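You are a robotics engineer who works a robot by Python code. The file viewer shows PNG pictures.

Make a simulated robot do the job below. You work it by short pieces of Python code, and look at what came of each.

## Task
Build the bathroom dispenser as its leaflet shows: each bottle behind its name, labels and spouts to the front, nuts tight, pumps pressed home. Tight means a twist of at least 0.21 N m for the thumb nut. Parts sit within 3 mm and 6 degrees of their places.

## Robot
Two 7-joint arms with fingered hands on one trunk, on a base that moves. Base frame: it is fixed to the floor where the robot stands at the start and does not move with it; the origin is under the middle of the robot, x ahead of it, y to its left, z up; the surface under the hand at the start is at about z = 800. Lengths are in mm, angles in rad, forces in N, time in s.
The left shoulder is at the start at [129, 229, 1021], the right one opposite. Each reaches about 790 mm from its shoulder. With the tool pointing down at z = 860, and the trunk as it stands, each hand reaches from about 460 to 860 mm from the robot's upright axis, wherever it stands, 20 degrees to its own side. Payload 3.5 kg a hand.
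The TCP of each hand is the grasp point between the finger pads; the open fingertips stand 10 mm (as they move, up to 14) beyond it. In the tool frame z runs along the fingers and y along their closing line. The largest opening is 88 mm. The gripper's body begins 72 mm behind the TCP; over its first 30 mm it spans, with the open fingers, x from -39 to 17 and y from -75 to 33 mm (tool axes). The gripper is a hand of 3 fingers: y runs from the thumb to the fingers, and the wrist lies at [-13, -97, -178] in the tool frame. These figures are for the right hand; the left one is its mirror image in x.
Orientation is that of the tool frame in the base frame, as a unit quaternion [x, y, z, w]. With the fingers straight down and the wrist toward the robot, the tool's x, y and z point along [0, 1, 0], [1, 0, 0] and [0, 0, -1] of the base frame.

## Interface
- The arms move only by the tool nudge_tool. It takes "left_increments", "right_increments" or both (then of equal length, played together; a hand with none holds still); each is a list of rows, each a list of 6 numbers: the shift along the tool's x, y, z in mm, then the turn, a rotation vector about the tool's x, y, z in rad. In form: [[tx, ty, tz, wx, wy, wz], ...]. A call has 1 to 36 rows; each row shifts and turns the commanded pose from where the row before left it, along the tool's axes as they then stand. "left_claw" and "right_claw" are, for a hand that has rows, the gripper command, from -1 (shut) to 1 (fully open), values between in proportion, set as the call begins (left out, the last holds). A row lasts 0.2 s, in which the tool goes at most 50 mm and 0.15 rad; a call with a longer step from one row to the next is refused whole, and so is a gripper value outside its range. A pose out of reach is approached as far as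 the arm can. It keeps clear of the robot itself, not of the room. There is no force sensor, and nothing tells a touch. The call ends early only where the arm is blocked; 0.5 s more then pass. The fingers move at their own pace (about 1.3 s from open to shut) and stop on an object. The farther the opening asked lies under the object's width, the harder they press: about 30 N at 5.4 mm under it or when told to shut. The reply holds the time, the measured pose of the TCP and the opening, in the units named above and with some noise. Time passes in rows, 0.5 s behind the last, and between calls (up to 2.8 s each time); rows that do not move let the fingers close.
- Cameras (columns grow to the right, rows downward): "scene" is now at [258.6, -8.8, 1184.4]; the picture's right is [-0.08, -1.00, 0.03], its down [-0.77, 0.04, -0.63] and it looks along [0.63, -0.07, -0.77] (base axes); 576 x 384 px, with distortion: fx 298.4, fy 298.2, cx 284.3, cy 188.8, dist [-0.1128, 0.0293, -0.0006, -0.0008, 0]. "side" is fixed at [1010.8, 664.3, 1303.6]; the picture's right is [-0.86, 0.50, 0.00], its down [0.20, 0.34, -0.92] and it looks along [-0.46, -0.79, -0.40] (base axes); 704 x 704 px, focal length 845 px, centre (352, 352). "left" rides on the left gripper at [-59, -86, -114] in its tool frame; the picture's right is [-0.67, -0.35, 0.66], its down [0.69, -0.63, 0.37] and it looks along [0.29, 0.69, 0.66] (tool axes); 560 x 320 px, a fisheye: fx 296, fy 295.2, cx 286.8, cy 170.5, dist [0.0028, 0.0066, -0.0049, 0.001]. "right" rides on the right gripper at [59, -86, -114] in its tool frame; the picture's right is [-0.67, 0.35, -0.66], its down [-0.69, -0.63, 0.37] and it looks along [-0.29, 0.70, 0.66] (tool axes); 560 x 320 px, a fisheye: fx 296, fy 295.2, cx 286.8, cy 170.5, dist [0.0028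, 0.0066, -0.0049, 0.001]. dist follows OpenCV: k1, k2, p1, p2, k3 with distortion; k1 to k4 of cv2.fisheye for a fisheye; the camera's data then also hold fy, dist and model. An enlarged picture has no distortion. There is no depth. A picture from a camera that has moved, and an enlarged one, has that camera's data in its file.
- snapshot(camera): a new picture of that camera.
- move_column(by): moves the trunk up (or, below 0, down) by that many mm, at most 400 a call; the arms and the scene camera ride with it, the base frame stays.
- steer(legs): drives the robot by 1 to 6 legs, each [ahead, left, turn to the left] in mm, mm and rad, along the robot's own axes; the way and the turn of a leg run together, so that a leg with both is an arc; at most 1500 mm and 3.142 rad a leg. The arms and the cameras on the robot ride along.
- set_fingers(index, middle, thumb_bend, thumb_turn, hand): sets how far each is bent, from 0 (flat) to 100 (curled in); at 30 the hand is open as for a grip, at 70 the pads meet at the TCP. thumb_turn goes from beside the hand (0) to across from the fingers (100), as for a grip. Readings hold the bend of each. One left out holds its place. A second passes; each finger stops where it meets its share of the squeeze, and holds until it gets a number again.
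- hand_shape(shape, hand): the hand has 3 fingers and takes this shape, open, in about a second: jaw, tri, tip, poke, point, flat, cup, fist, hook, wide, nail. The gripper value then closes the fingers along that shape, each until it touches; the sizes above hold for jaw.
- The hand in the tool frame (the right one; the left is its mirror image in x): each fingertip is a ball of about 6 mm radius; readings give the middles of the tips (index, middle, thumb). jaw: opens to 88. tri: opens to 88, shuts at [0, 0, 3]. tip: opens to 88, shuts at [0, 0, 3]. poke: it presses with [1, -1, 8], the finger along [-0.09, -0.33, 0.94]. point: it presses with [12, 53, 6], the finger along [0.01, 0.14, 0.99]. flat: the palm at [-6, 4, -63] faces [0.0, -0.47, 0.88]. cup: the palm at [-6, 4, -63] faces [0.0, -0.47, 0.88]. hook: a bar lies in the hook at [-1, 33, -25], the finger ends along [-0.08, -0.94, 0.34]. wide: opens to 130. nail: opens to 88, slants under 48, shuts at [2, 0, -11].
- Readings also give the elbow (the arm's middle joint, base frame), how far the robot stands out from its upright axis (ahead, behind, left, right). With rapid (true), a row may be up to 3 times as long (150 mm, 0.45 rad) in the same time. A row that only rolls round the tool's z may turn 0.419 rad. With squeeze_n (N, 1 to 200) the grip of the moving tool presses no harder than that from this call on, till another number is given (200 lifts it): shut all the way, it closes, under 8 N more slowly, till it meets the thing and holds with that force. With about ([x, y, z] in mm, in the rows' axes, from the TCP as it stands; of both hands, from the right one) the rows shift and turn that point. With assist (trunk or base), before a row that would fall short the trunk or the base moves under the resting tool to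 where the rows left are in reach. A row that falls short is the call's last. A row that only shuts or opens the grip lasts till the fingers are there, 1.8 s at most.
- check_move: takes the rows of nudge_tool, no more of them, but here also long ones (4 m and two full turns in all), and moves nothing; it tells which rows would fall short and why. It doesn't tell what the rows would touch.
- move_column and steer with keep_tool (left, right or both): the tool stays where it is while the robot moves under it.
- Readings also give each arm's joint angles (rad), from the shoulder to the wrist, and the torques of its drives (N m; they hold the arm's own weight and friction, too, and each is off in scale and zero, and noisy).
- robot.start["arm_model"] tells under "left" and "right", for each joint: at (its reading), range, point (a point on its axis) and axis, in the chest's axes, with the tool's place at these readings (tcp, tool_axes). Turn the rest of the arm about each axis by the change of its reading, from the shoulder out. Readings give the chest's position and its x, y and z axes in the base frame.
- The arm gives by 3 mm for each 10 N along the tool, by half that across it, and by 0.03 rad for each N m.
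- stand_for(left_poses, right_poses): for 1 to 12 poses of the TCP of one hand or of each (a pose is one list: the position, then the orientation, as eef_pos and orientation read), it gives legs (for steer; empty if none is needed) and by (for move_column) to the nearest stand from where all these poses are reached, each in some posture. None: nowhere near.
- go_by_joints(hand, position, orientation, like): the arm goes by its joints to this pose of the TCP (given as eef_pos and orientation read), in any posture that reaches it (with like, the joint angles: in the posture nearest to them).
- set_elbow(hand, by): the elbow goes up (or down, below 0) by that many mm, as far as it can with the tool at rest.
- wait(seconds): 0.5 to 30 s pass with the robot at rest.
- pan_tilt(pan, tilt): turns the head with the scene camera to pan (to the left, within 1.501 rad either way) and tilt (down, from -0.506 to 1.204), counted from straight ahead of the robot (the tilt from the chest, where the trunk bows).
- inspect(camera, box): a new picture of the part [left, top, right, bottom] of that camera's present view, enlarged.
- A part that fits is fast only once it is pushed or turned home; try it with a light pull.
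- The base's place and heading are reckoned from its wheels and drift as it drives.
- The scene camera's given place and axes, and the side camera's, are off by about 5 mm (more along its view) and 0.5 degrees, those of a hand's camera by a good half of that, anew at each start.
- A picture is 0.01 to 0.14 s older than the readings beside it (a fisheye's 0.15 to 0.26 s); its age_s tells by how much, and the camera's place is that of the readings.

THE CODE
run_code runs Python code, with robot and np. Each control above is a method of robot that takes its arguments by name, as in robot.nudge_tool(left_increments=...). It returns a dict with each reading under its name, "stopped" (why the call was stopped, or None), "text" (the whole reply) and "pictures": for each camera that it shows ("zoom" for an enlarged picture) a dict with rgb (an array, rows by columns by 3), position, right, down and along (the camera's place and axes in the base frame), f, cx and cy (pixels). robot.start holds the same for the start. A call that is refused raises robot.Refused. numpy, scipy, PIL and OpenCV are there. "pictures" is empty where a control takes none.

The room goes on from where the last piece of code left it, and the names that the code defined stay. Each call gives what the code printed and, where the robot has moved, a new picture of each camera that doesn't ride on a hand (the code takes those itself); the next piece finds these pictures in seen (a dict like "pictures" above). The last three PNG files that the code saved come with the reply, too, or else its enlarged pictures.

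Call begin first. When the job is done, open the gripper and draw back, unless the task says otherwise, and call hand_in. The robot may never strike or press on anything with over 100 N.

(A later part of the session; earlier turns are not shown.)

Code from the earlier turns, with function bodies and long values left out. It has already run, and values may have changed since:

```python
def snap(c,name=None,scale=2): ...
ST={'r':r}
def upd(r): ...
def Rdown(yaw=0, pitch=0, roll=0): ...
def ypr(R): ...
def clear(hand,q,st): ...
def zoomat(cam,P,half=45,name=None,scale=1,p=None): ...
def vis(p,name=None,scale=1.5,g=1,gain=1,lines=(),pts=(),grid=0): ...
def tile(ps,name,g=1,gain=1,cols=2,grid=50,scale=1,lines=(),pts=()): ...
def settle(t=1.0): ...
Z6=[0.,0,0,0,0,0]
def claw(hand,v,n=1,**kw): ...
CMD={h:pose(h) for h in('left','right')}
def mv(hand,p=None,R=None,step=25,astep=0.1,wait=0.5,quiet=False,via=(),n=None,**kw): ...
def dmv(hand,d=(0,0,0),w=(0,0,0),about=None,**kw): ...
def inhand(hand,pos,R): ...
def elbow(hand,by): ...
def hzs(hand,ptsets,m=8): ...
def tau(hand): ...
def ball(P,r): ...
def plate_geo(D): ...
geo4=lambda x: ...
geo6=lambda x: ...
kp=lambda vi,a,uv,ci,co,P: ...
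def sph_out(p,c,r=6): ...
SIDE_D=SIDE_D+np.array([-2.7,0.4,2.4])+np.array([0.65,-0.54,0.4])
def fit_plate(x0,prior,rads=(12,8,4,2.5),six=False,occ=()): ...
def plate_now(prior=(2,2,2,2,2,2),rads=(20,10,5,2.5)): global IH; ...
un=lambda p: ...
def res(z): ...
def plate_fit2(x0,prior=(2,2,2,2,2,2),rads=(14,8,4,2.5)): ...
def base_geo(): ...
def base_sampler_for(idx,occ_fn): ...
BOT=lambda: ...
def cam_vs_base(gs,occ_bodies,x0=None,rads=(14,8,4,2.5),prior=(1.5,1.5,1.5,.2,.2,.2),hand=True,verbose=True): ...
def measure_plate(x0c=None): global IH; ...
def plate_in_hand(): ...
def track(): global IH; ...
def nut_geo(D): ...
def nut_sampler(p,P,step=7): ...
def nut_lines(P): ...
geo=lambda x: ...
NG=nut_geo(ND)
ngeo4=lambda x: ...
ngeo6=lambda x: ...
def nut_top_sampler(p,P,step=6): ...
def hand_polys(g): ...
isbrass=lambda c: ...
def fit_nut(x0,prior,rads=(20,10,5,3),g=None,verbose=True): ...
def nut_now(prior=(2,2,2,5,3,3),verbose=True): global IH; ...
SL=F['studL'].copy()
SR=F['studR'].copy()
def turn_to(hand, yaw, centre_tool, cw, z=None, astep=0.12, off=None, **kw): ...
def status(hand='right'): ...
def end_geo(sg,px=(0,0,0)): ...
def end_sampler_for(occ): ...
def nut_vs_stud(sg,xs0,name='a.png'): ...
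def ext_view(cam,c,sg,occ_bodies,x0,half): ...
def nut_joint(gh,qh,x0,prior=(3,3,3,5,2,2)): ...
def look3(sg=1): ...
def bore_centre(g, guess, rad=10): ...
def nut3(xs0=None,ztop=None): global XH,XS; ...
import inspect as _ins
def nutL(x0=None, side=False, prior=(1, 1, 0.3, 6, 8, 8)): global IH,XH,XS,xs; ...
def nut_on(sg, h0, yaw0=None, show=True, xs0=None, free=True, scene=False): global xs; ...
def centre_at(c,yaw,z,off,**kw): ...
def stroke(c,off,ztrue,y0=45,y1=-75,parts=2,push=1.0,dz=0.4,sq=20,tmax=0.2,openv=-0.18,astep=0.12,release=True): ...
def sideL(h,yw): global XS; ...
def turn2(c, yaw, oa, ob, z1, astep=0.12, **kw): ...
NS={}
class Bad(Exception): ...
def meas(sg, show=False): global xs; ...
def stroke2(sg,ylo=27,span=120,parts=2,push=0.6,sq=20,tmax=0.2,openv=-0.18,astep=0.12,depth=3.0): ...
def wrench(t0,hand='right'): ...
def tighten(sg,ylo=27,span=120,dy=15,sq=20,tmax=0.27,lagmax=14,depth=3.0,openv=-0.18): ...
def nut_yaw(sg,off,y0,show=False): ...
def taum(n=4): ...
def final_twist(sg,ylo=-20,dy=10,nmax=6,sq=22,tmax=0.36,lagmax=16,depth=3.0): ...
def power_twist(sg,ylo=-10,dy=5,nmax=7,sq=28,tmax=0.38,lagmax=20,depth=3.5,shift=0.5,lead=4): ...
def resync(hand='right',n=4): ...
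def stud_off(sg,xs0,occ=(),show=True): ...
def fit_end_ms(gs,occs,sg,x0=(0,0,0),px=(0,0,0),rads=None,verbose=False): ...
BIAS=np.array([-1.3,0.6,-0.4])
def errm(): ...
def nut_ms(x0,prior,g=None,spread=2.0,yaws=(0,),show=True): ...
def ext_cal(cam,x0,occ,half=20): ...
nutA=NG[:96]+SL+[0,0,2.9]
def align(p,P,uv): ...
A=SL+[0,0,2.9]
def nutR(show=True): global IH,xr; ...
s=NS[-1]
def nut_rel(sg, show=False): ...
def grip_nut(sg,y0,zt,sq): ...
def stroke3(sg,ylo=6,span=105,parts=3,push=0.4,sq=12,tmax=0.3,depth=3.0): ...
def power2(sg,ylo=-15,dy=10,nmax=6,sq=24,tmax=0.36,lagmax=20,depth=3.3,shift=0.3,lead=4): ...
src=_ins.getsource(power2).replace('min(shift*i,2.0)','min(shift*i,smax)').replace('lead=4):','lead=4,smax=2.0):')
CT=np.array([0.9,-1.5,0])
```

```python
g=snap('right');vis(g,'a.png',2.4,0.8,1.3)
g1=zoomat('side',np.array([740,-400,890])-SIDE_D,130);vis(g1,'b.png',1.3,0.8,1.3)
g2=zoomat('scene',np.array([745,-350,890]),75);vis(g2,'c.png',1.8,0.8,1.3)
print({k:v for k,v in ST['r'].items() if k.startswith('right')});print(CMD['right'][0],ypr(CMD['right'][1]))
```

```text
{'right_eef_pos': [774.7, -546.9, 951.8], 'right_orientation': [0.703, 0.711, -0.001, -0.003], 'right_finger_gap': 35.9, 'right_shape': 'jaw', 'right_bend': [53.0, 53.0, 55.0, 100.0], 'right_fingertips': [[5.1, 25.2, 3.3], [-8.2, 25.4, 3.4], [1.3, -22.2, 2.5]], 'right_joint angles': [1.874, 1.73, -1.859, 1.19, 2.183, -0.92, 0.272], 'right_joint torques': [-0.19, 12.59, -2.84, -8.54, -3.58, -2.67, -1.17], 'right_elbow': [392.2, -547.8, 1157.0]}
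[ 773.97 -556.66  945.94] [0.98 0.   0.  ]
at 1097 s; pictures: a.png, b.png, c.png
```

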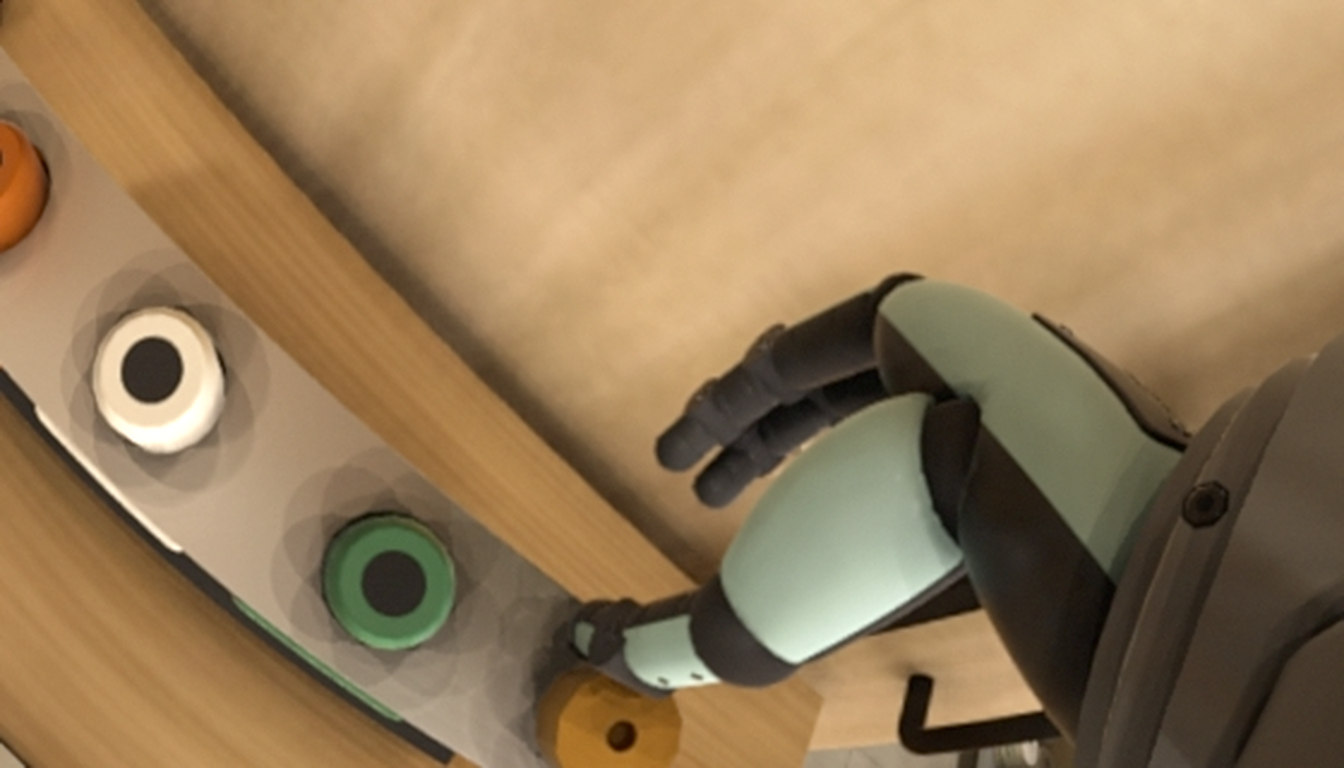

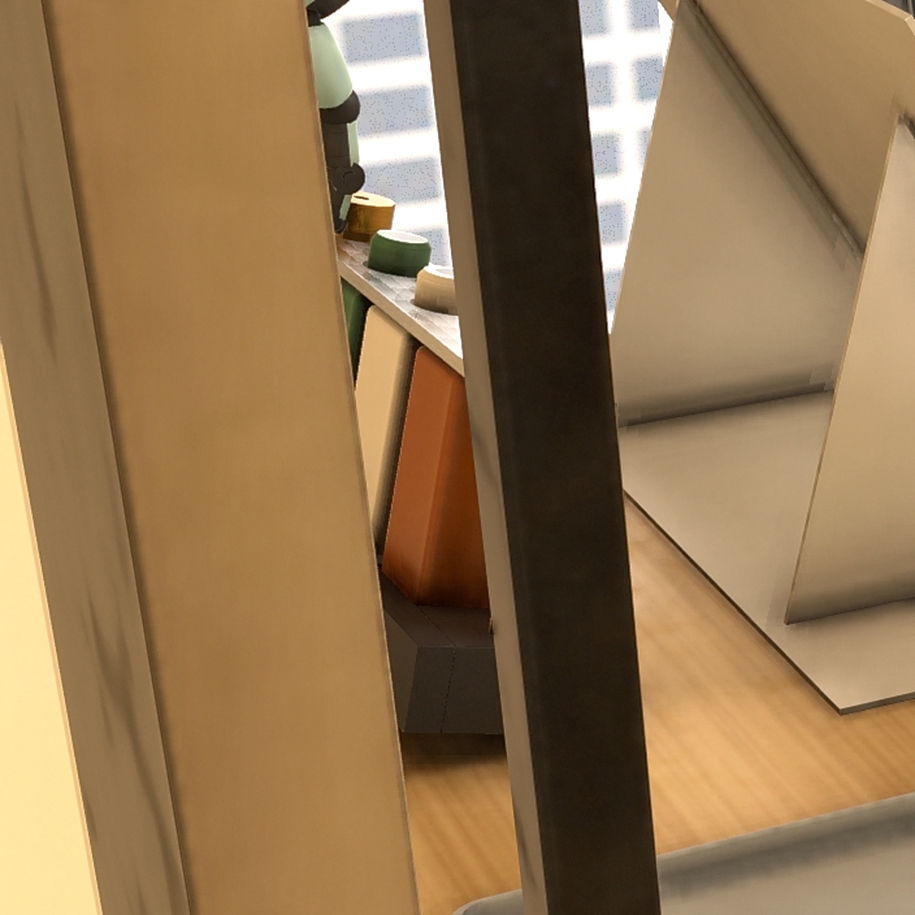

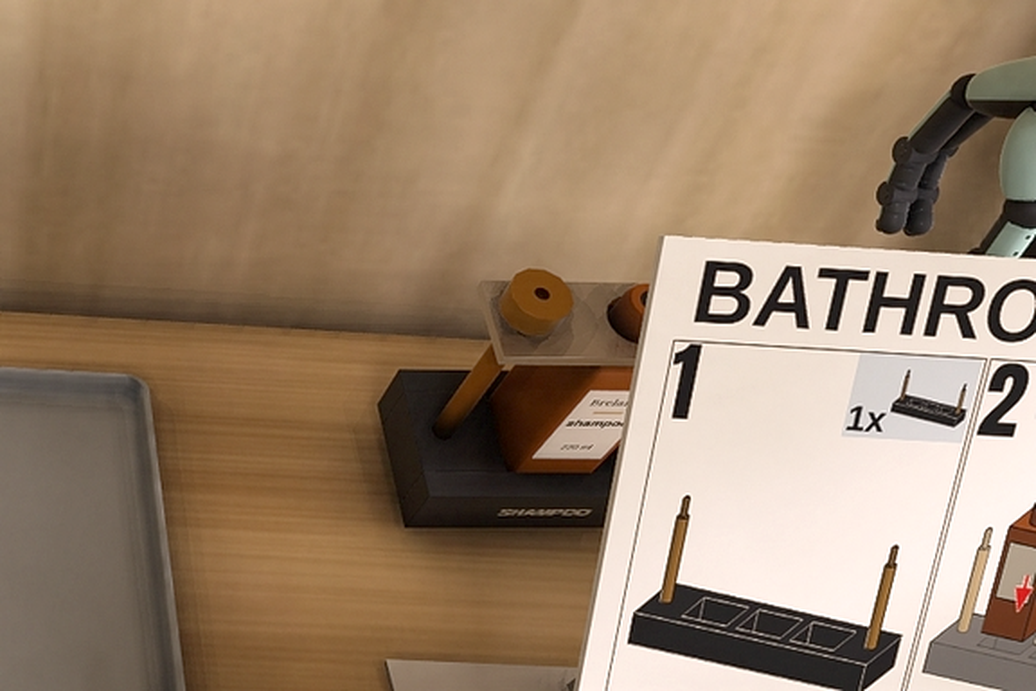

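```python
def rep():
    r=ST['r'];print('cmd',CMD['right'][0].round(1),'err',errm().round(1),'tau',r['right_joint torques'],'thumb',r['right_fingertips'][2])
dmv('right',(4,4,0),n=8,wait=0.5,quiet=True);rep()
dmv('right',(4,3,0),n=8,wait=0.5,quiet=True);rep()
g=snap('right');vis(g,'a.png',2.0,0.8,1.3)
g1=zoomat('side',np.array([740,-400,890])-SIDE_D,130);vis(g1,'b.png',1.0,0.8,1.3)
```

```text
right cmd [ 777.97 -552.66  945.94] [0.98 0.   0.  ] err [0.63 6.06 5.46] [ 0.08  0.41 -0.17] gap 37.8 q [ 1.87  1.72 -1.85  1.18  2.19 -0.93  0.27] elb [ 392. -551. 1158.] clr (85, 91, 220)
cmd [ 778.  -552.7  945.9] err [0.6 6.1 5.5] tau [1.46, 8.2, -1.36, -5.46, -2.27, -2.2, -0.81] thumb [0.2, -25.7, 3.0]
right cmd [ 781.97 -549.66  945.94] [0.98 0.   0.  ] err [1.53 3.76 4.66] [-0.    0.49 -0.01] gap 38.8 q [ 1.87  1.7  -1.85  1.16  2.2  -0.93  0.26] elb [ 398. -544. 1160.] clr (85, 96, 220)
cmd [ 782.  -549.7  945.9] err [1.5 3.8 4.7] tau [3.14, 6.6, -0.11, -4.05, -1.38, -1.78, -0.49] thumb [0.2, -23.7, 1.9]
at 1102 s; pictures: scene, side, a.png, b.png
```

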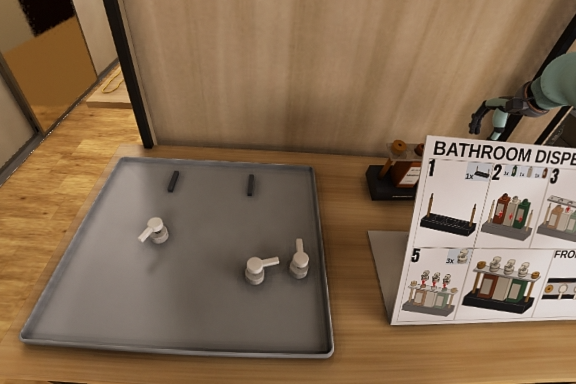

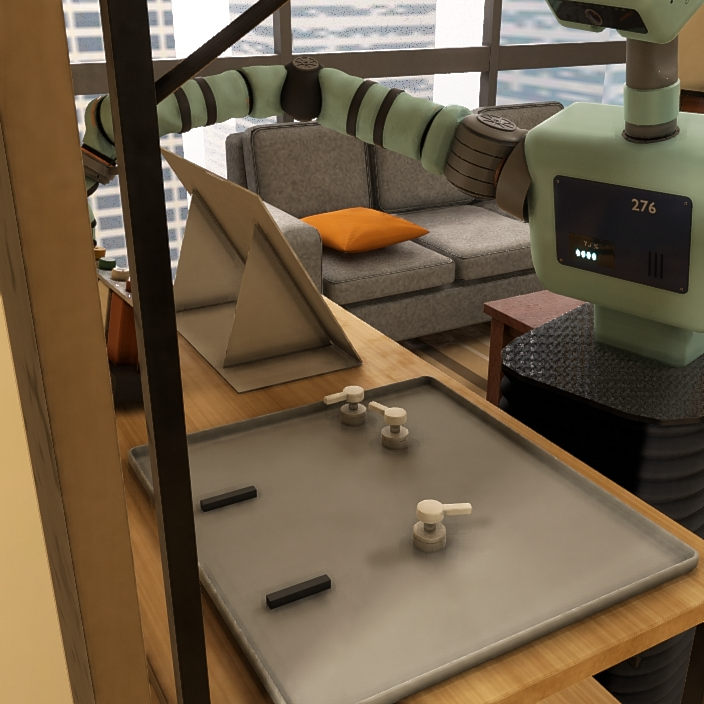

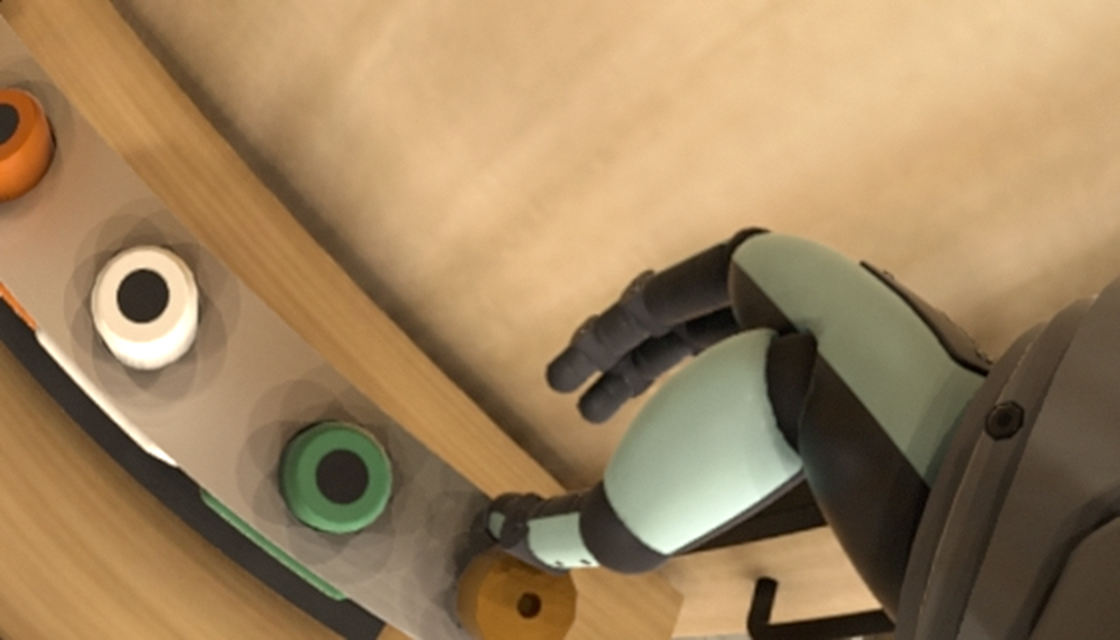

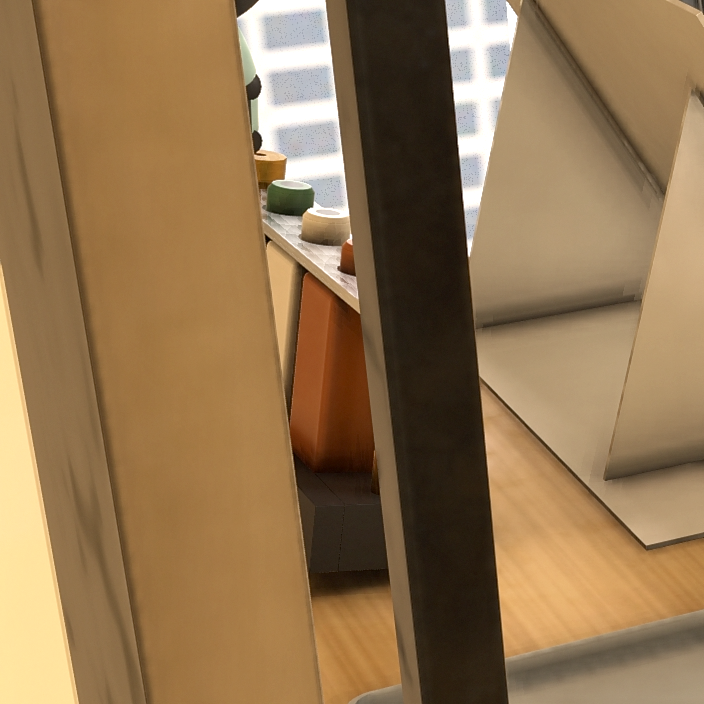

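```python
for d in [(5,2,0),(5,1,-0.5),(5,0,-0.5)]:
    dmv('right',d,n=10,wait=0.5,quiet=True);rep()
g=snap('right');vis(g,'a.png',2.0,0.8,1.3)
g1=zoomat('side',np.array([740,-400,890])-SIDE_D,130);vis(g1,'b.png',1.0,0.8,1.3)
```

```text
right cmd [ 786.97 -547.66  945.94] [0.98 0.   0.  ] err [-0.67  2.46  1.76] [-0.08  0.4   0.15] gap 38.1 q [ 1.86  1.68 -1.85  1.14  2.2  -0.93  0.25] elb [ 400. -543. 1160.] clr (84, 99, 222)
cmd [ 787.  -547.7  945.9] err [-0.7  2.5  1.8] tau [3.66, 5.42, 0.61, -2.75, -0.79, -1.62, -0.35] thumb [-0.5, -25.4, 2.4]
right cmd [ 791.97 -546.66  945.44] [0.98 0.   0.  ] err [-0.77  2.16  3.26] [-0.    0.32  0.31] gap 37.3 q [ 1.85  1.67 -1.84  1.11  2.22 -0.93  0.24] elb [ 404. -542. 1157.] clr (85, 104, 220)
cmd [ 792.  -546.7  945.4] err [-0.8  2.2  3.3] tau [4.89, 5.19, 1.63, -2.49, -0.53, -1.38, -0.26] thumb [0.5, -25.3, 3.1]
cmd [ 797.  -546.7  944.9] err [-0.8  1.5  2.4] tau [6.14, 5.72, 1.71, -3.03, -0.72, -1.32, -0.21] thumb [0.9, -25.1, 1.5]
at 1111 s; pictures: scene, side, a.png, b.png
```

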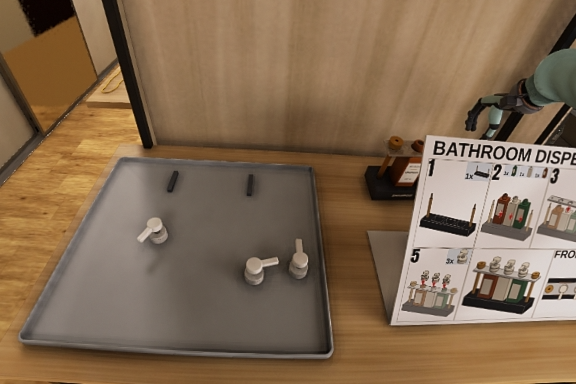

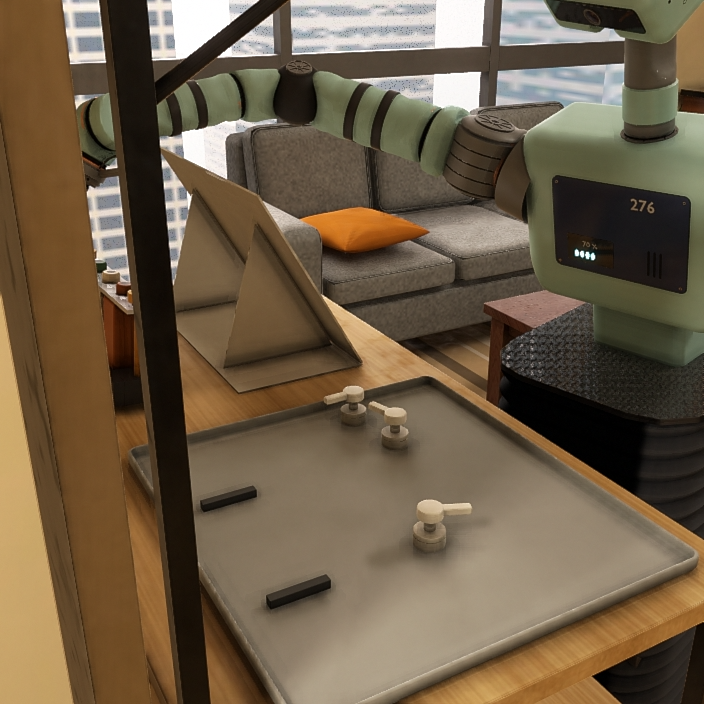

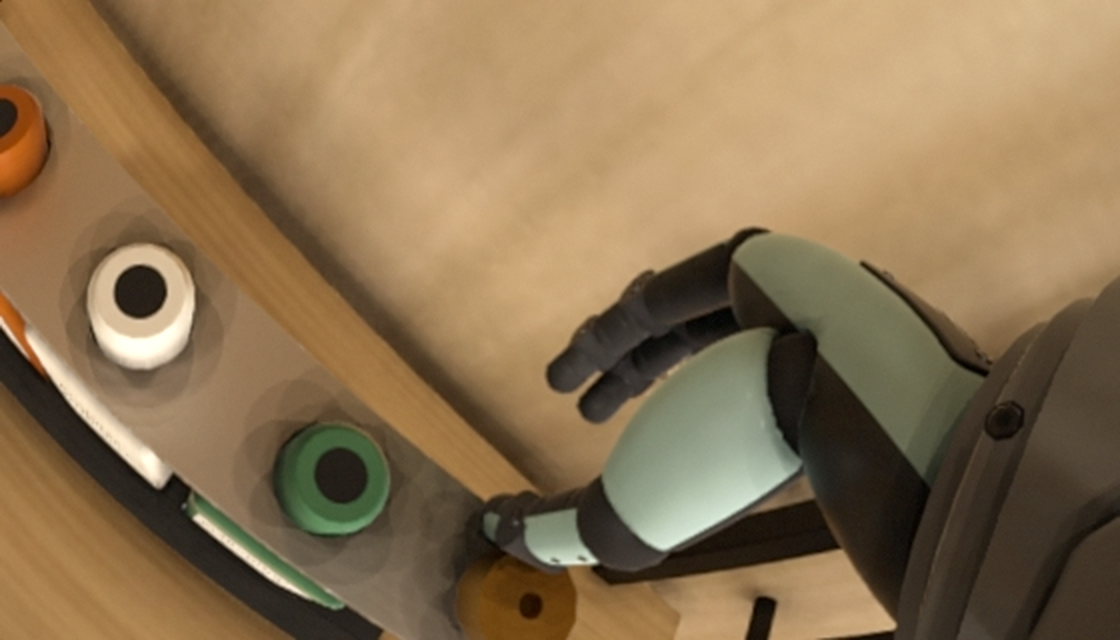

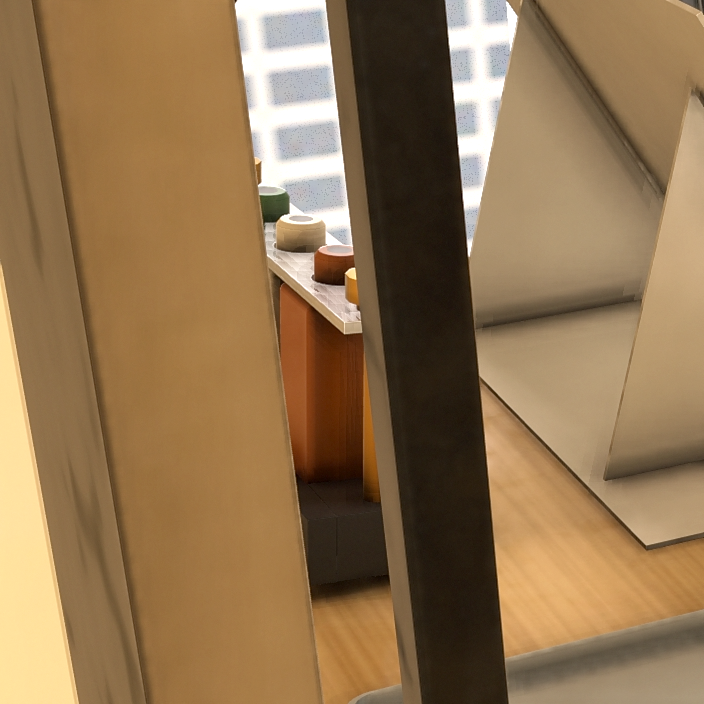

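```python
def leftnut():
    g=zoomat('scene',SL+[-5,0,-40],70);return g
ims=[]
for d in [(4,1,0),(4,1,0),(4,1,0)]:
    dmv('right',d,n=10,wait=0.5,quiet=True);rep()
    ims.append(zoomat('side',np.array([755,-350,880])-SIDE_D,90))
tile(ims,'b.png',cols=3,grid=0,scale=0.8,g=0.8,gain=1.3)
g=snap('right');vis(g,'a.png',2.0,0.8,1.3)
```

```text
cmd [ 801.  -545.7  944.9] err [1.  0.6 2.5] tau [6.88, 5.76, 2.3, -3.42, -0.61, -1.21, -0.22] thumb [-0.1, -25.6, 2.1]
right cmd [ 804.97 -544.66  944.94] [0.98 0.   0.  ] err [-0.47  2.06  2.36] [-0.    0.32  0.31] gap 38.6 q [ 1.83  1.61 -1.83  1.03  2.25 -0.94  0.21] elb [ 421. -532. 1152.] clr (84, 117, 222)
cmd [ 805.  -544.7  944.9] err [-0.5  2.1  2.4] tau [6.44, 6.34, 1.61, -3.02, -0.78, -1.42, -0.22] thumb [0.0, -23.3, 2.5]
cmd [ 809.  -543.7  944.9] err [-0.7  0.2  1.2] tau [7.54, 6.64, 2.51, -3.46, -0.72, -0.76, -0.23] thumb [0.9, -25.2, 2.1]
at 1119 s; pictures: scene, side, b.png, a.png
```

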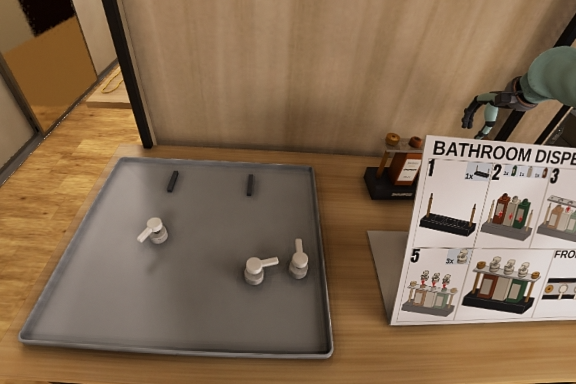

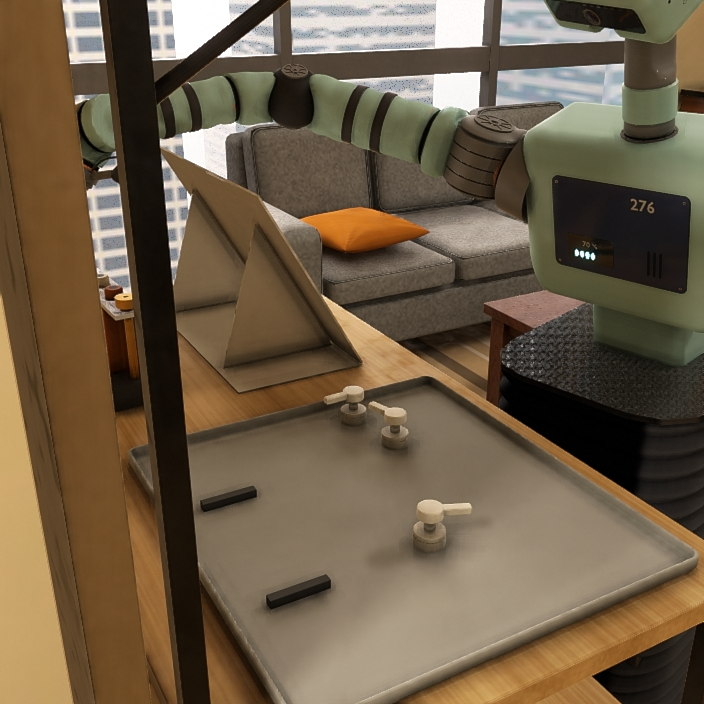

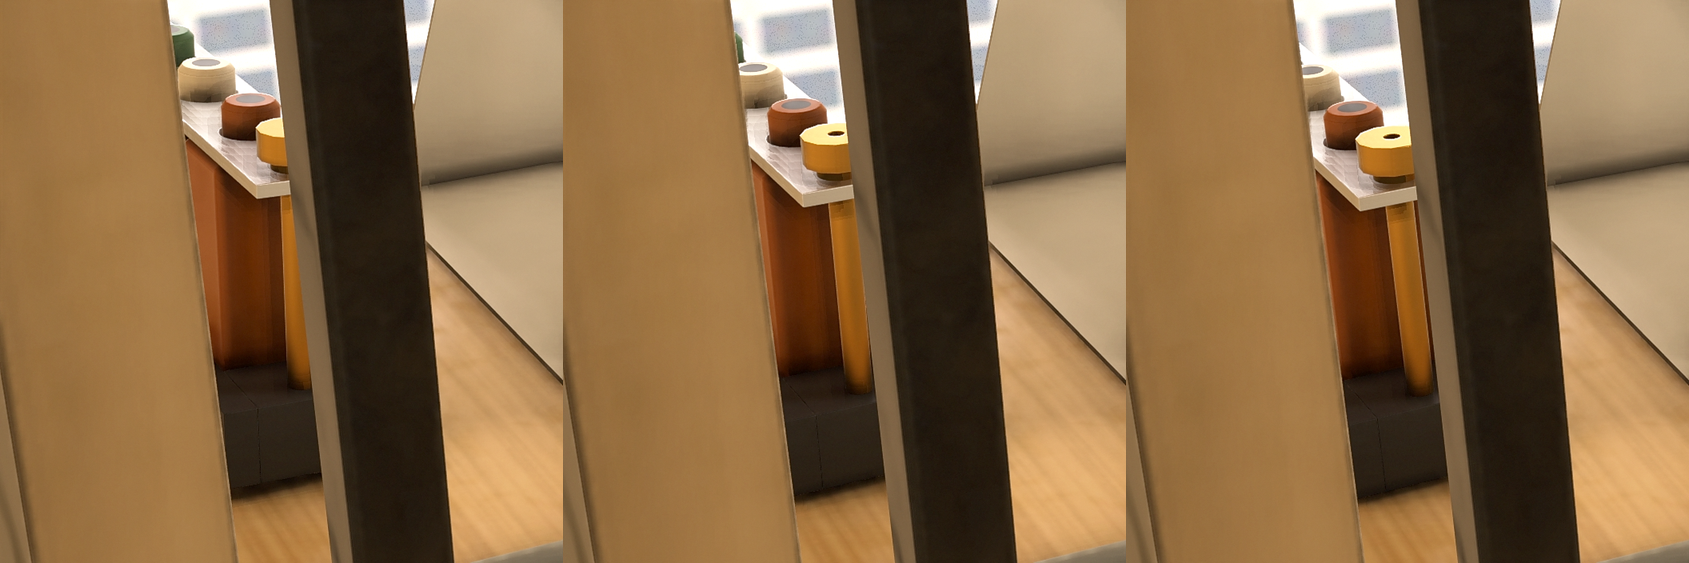

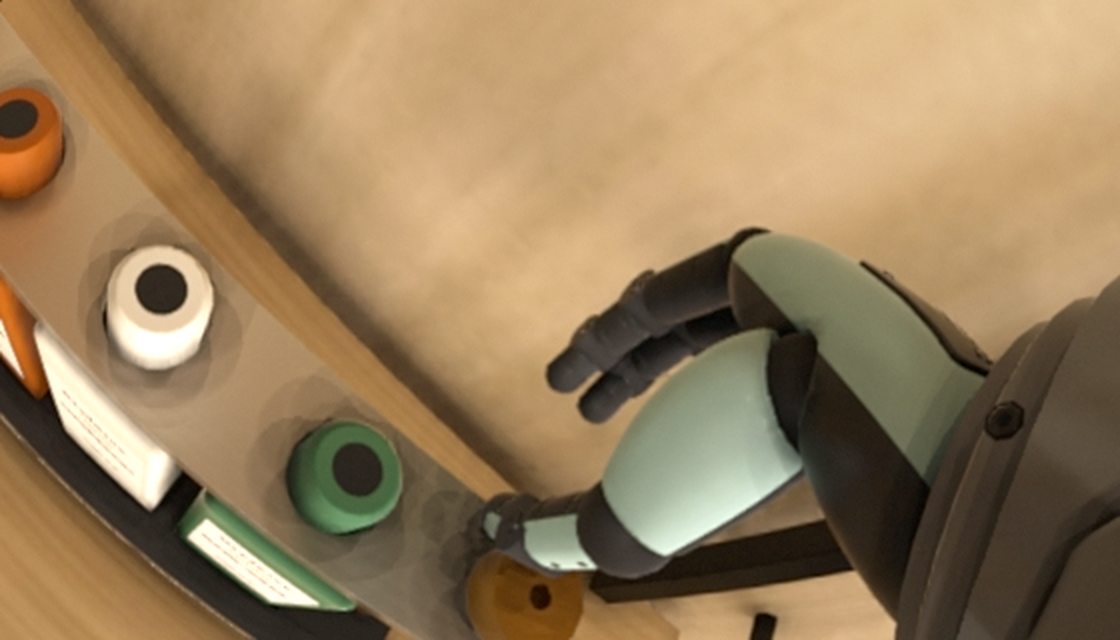

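```python
dmv('right',(0,4,2),n=6,wait=0.5,quiet=True);rep()
dmv('right',(0,3,6),n=5,wait=0.5,quiet=True);rep()
dmv('right',(0,0,22),n=5,wait=0.5,quiet=True);rep()
mv('right',SR+[0,0,30],Rdown(15),step=10);resync()
s['rej']=0
xr=stud_off(-1,BIAS*0+s['bias'],occ=[NG[:96]*1.05+SR+[0,0,2.9]])
sideL(2.9,13)
q,XH=ext_view('scene',SL,1,[nutA],np.array([0.6,-4.7]),20);vis(q,'c.png',1.4,0.8,1.3,lines=nut_lines(NG+A))
```

```text
cmd [ 809.  -539.7  946.9] err [-2.3  0.2  1.3] tau [8.16, 4.12, 3.46, -2.35, -0.15, -0.33, -0.05] thumb [-0.6, -26.1, 2.6]
right cmd [ 808.97 -536.66  952.94] [0.98 0.   0.  ] err [-3.67 -1.54 -0.34] [0.08 0.57 0.31] gap 37.5 q [ 1.84  1.59 -1.84  1.03  2.25 -0.94  0.22] elb [ 423. -528. 1158.] clr (89, 118, 216)
cmd [ 809.  -536.7  952.9] err [-3.7 -1.5 -0.3] tau [9.53, 2.27, 4.41, -2.01, 0.13, 0.28, 0.03] thumb [0.1, -25.7, 1.8]
cmd [ 809.  -536.7  974.9] err [-2.  -1.3  0.8] tau [9.33, 2.01, 4.34, -2.0, 0.13, 0.3, 0.05] thumb [0.1, -25.7, 1.8]
right cmd [ 772.02 -556.69  975.39] [15.  0.  0.] err [-2.82 -0.31  0.41] [-0.13  0.39  0.44] gap 37.5 q [ 1.79  1.71 -1.72  1.04  2.47 -1.09 -0.13] elb [ 391. -547. 1161.] clr (104, 79, 200)
resync [-2.72 -0.21  0.41] [-0.13  0.39  0.44]
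fit [-6.2   3.09 10.71] inl 70
xs [-6.2   3.09 10.71] err [0. 0. 0.]
fit [-0.31  1.1 ] 
  sd [0.04 0.02] n [60] inl 49 med 0.47
fit [-0.35 -4.58] 
  sd [0.08 0.06] n [66] inl 48 med 0.9
at 1129 s; pictures: scene, side, a.png, b.png, c.png
```

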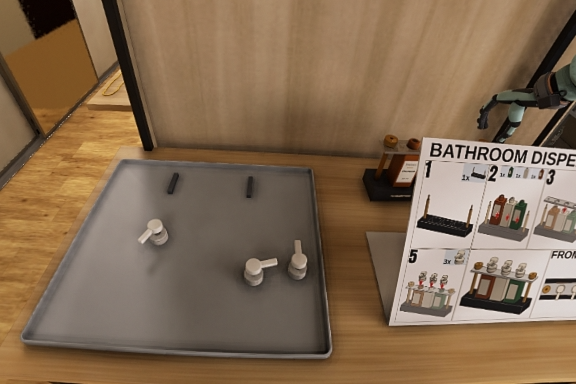

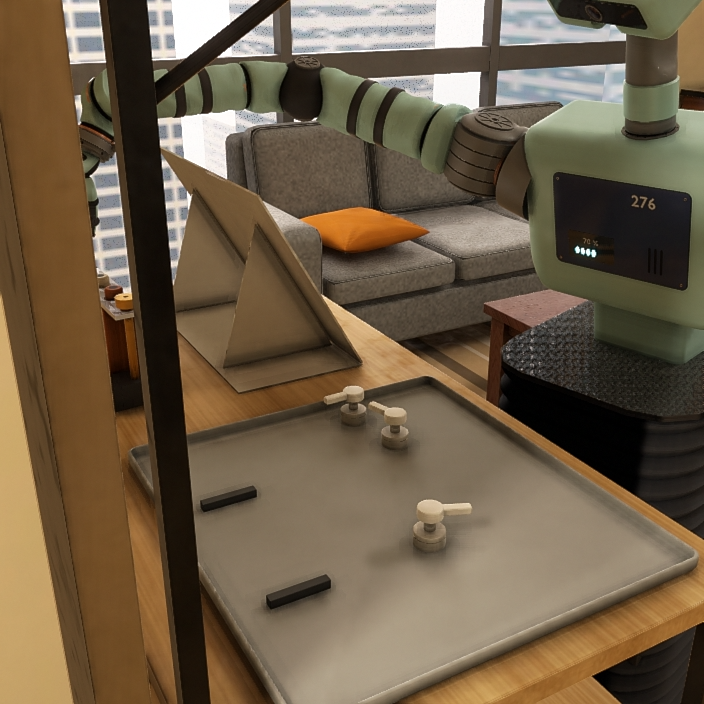

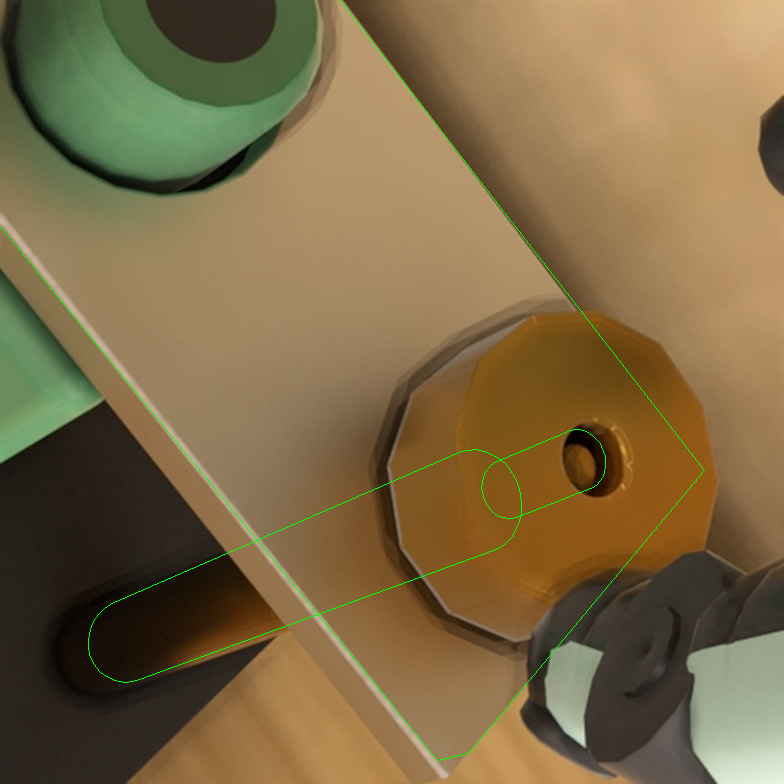

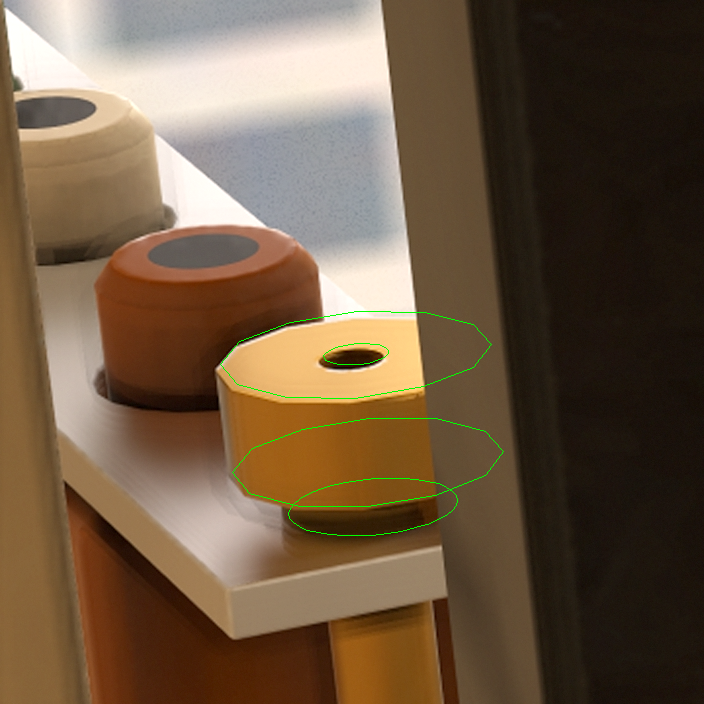

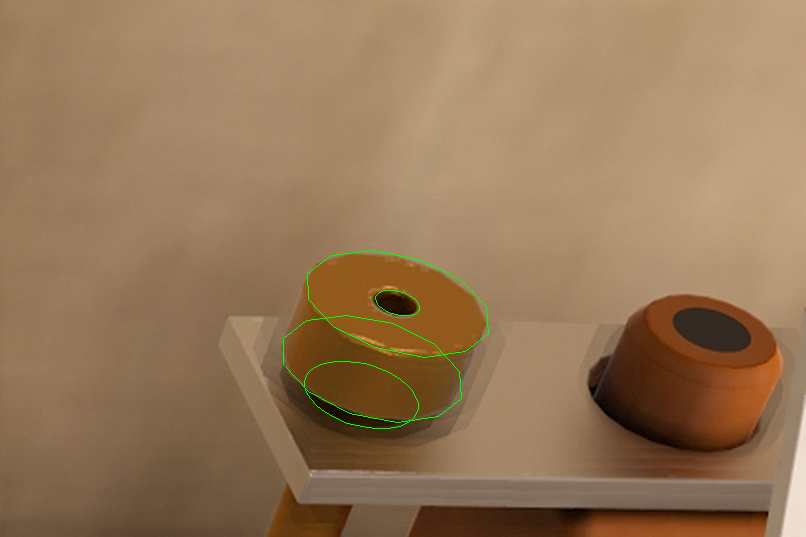

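```python
s['h']=2.8
o,ny=nut_rel(-1,True);print('off',o,'nut yaw',ny%30)
dmv('right',(0,0,40),quiet=True)
r=upd(robot.hand_shape(shape='tri',hand='right'));print(r['right_fingertips'],r['right_bend'])
for v in (0.3,-0.15,-0.4,-0.6):
    claw('right',v);settle(0.5);print('  ',ST['r']['right_fingertips'])
    if v==-0.4:
        g=hzs('right',[ball(CMD['right'][0],35)],4)[0];vis(g,'b.png',1.2,0.8,1.2)
```

```text
off [2.62 0.67 0.35] nut yaw 14.779099996589153
right cmd [ 769.3 -556.9 1015.8] [15.  0.  0.] err [ 1.7 -2.4  1.4] [-0.13  0.39  0.44] gap 37.4 q [ 1.87  1.7  -1.67  0.96  2.46 -1.24 -0.07] elb [ 399. -540. 1164.] clr (134, 105, 161)
[[7.5, 49.0, 2.7], [-7.2, 49.8, 3.4], [0.4, -48.8, 1.9]] [30.0, 30.0, 33.0, 98.0]
right gap 55.8 tips [[7.7, 35.5, 3.1], [-7.2, 34.3, 3.3], [-0.6, -35.0, 1.8]] bend [44.0, 44.0, 45.0, 99.0] None
   [[7.1, 33.8, 3.3], [-7.2, 34.3, 3.3], [-0.6, -35.0, 1.8]]
right gap 35.0 tips [[6.5, 23.4, 3.4], [-7.2, 23.2, 3.4], [0.2, -21.3, 1.7]] bend [54.0, 54.0, 54.0, 100.0] None
   [[7.4, 24.5, 2.8], [-6.9, 24.0, 3.0], [0.2, -25.2, 2.9]]
right gap 26.5 tips [[7.8, 18.9, 3.3], [-6.8, 19.2, 2.4], [0.2, -19.7, 2.0]] bend [57.0, 59.0, 57.0, 100.0] None
   [[7.8, 18.9, 3.3], [-6.8, 19.2, 2.4], [0.2, -19.7, 2.0]]
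right gap 17.6 tips [[7.0, 14.5, 3.4], [-7.9, 14.3, 3.0], [0.5, -14.2, 2.3]] bend [63.0, 62.0, 62.0, 100.0] None
   [[7.0, 14.5, 3.4], [-7.9, 14.3, 3.0], [0.1, -14.9, 1.8]]
at 1139 s; pictures: scene, side, a.png, b.png
```

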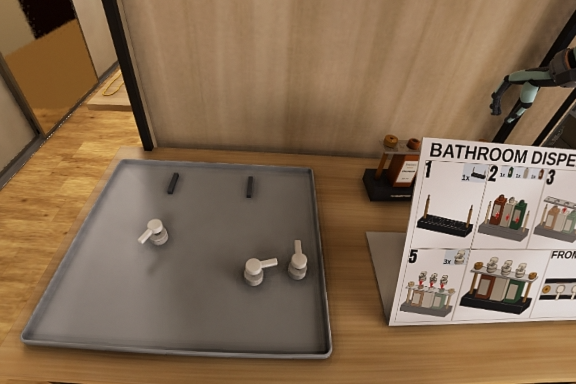

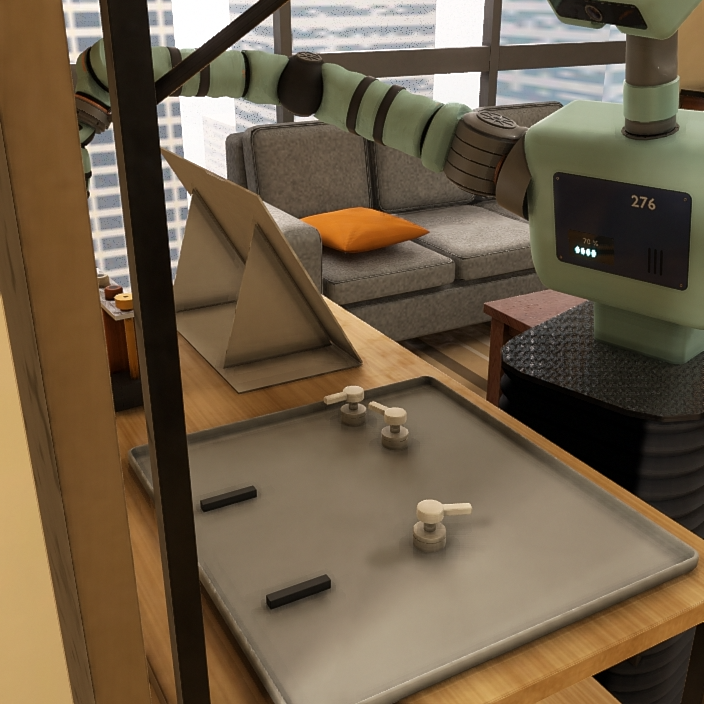

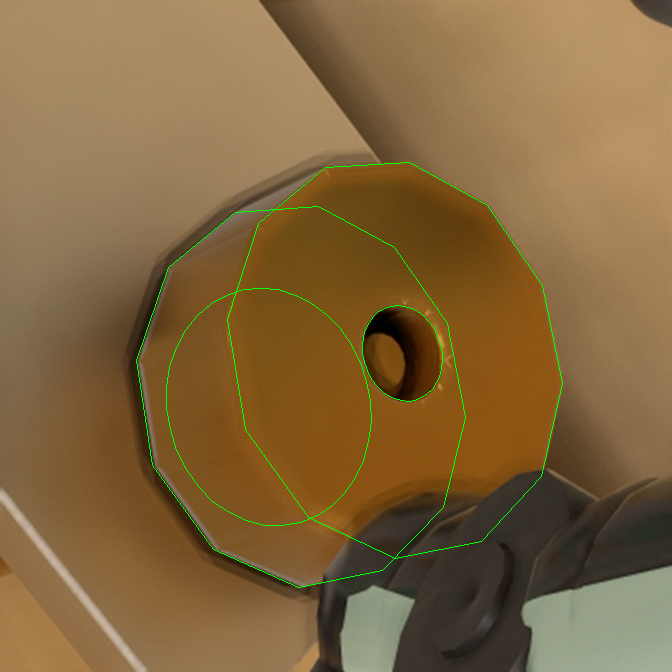

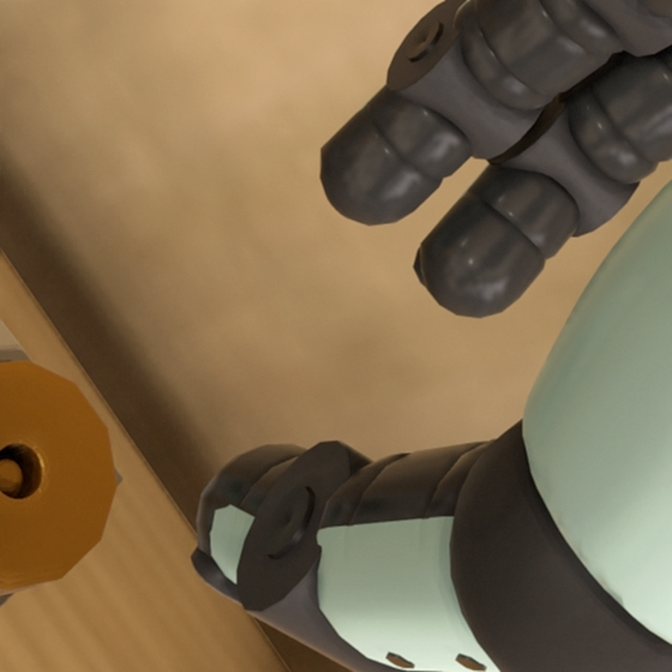

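```python
s.update(ny=14.8,bias=np.array([2.0,0.6,0.35]),o0=o+[1.5,-2,0.5],o1=o+[1.5,-2,0.5])
def grip_nut(sg,y0,zt,sq):
    c=SL if sg>0 else SR; s=NS[sg]
    for att in range(2):
        for k in range(8):
            o,ny=nut_rel(sg);s['ny']=ny%30
            it=inhand('right',c+[0,0,s['h']]-o,np.eye(3))[0];dz=CMD['right'][0][2]+o[2]-zt
            if np.abs(it[:2]-CT[:2]).max()<0.7 and abs(dz)<1.2: break
            p0=CMD['right'][0];R=Rdown(y0);p=np.r_[c[:2]-o[:2],0]-R@np.r_[CT[:2],0];p[2]=zt-o[2]
            mv('right',p0+(p-p0)*(1 if k==0 else 0.65),R,quiet=True,wait=0)
        else: raise Bad('no centring %s'%it)
        upd(robot.nudge_tool(right_increments=[Z6],right_claw=-1,squeeze_n=sq));settle(0.5)
        tt=np.array(ST['r']['right_fingertips']);ok=tt[0,1]>9.5 and tt[0,0]<10.5 and tt[1,1]>9.5 and tt[1,0]>-10.5 and abs(tt[2,0])<3
        print(' grip y0 %.0f'%y0,'k',k,'in tool',it.round(1),'gap',ST['r']['right_finger_gap'],tt.tolist(),ok)
        if ok: return o
        let_go()
        if tt[2,1]>-12 or abs(tt[2,0])>5: raise Bad('slipped')
    raise Bad('grip')
def let_go(v=-0.15):
    tt=np.array(ST['r']['right_fingertips'])
    if abs(tt[2,0])>5 or tt[2,1]>-13:
        print('  slipped: lift first');dmv('right',(0,0,18),step=5,quiet=True)
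    claw('right',v);settle(0.5)
def power3(sg,ylo=-15,dy=6,nmax=7,sq=21,tmax=0.36,lagmax=22,depth=3.0,lead=4):
    c=SL if sg>0 else SR; s=NS[sg]
    y0=ylo+((s['ny']+15+lead-ylo)%30); zt=c[2]+s['h']-depth
    turn2(c,y0+8,s['o1'],s['o0'],zt,astep=0.14);turn2(c,y0,s['o0'],s['o0'],zt);settle(0.5)
    if clear('right',ST['r']['right_joint angles'],ST['r'])[0]<80: elbow('right',50)
    o=s['o0'];TF=[taum(2)]
    for i in (nmax/2,nmax):
        turn_to('right',y0-dy*i,CT,c-o);TF.append(taum(2))
    TF=np.array(TF);ii=np.arange(nmax+1);TF=np.array([np.polyval(np.polyfit([0,nmax/2,nmax],TF[:,j],2),ii) for j in range(7)]).T
    turn2(c,y0+8,o,o,zt,astep=0.14);turn2(c,y0,o,o,zt)
    o=grip_nut(sg,y0,zt,sq);s['o0']=o.copy();n00=s['ny']
    n0=nut_yaw(sg,o,n00);n=n0;W=wrench(TF[0])[0];g0=ST['r']['right_finger_gap'];print(' y0 %.1f nut open %.1f shut %.1f'%(y0,n00,n0),'gap',g0,'W',W.round(2))
    for i in range(1,nmax+1):
        yw=y0-dy*i
        r=turn_to('right',yw,CT,c-o);tt=np.array(ST['r']['right_fingertips'])
        t=tau('right')
        n=nut_yaw(sg,o,n-dy*0.5,show=True);lag=n-n0+dy*i;W=wrench(TF[i])[0];R=CMD['right'][1];Ft=R.T@W[:3]
        print('  yaw %.0f dtau7 %.2f'%(yw,(t-TF[i])[6]),'turned %.1f lag %.1f'%(n0-n,lag),'gap',ST['r']['right_finger_gap'],'Ftool',Ft.round(1),'Mz %.2f'%W[5],'tips x',tt[:,0])
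        if -W[5]>tmax or lag>lagmax or r['stopped'] or ST['r']['right_finger_gap']<g0-4.5 or abs(tt[2,0])>4.5 or tt[0,0]>11.5 or np.hypot(*Ft[:2])>8: break
    let_go()
    o2,n2=nut_rel(sg,True) if CMD['right'][0][2]<960 else (o,n)
    n=nut_yaw(sg,o2,n,show=True);s['ny']=n%30;s['o1']=o2.copy();print(' nut turned in all %.1f'%(n00-n))
CT=np.array([0.0,-1.2,0])
claw('right',-0.12)
centre_at(SR,0,975,s['o0'],step=10)
o,ny=nut_rel(-1);print(o,ny);s['o0']=o.copy();s['o1']=o.copy()
centre_at(SR,0,957,o,step=6)
o,ny=nut_rel(-1,True);print(o,ny);s['o0']=o.copy();s['o1']=o.copy()
```

```text
right gap 37.7 tips [[7.1, 25.2, 4.0], [-6.8, 25.1, 3.1], [0.4, -25.9, 2.0]] bend [53.0, 52.0, 55.0, 100.0] None
right cmd [ 769.09 -555.37  974.15] [0. 0. 0.] err [ 0.51 -0.53  1.15] [-0.08  0.41  0.81] gap 37.7 q [ 1.84  1.75 -1.74  1.19  2.16 -1.02  0.3 ] elb [ 381. -556. 1162.] clr (103, 89, 201)
[1.97 0.84 1.55] 13.529179362260539
right cmd [ 771.25 -557.53  955.45] [0. 0. 0.] err [0.75 1.13 0.15] [-0.16  0.49  0.32] gap 37.7 q [ 1.88  1.74 -1.85  1.19  2.17 -0.94  0.28] elb [ 387. -552. 1160.] clr (87, 86, 218)
[2.48 1.68 0.5 ] 15.222580503347238
at 1145 s; pictures: scene, side, a.png
```

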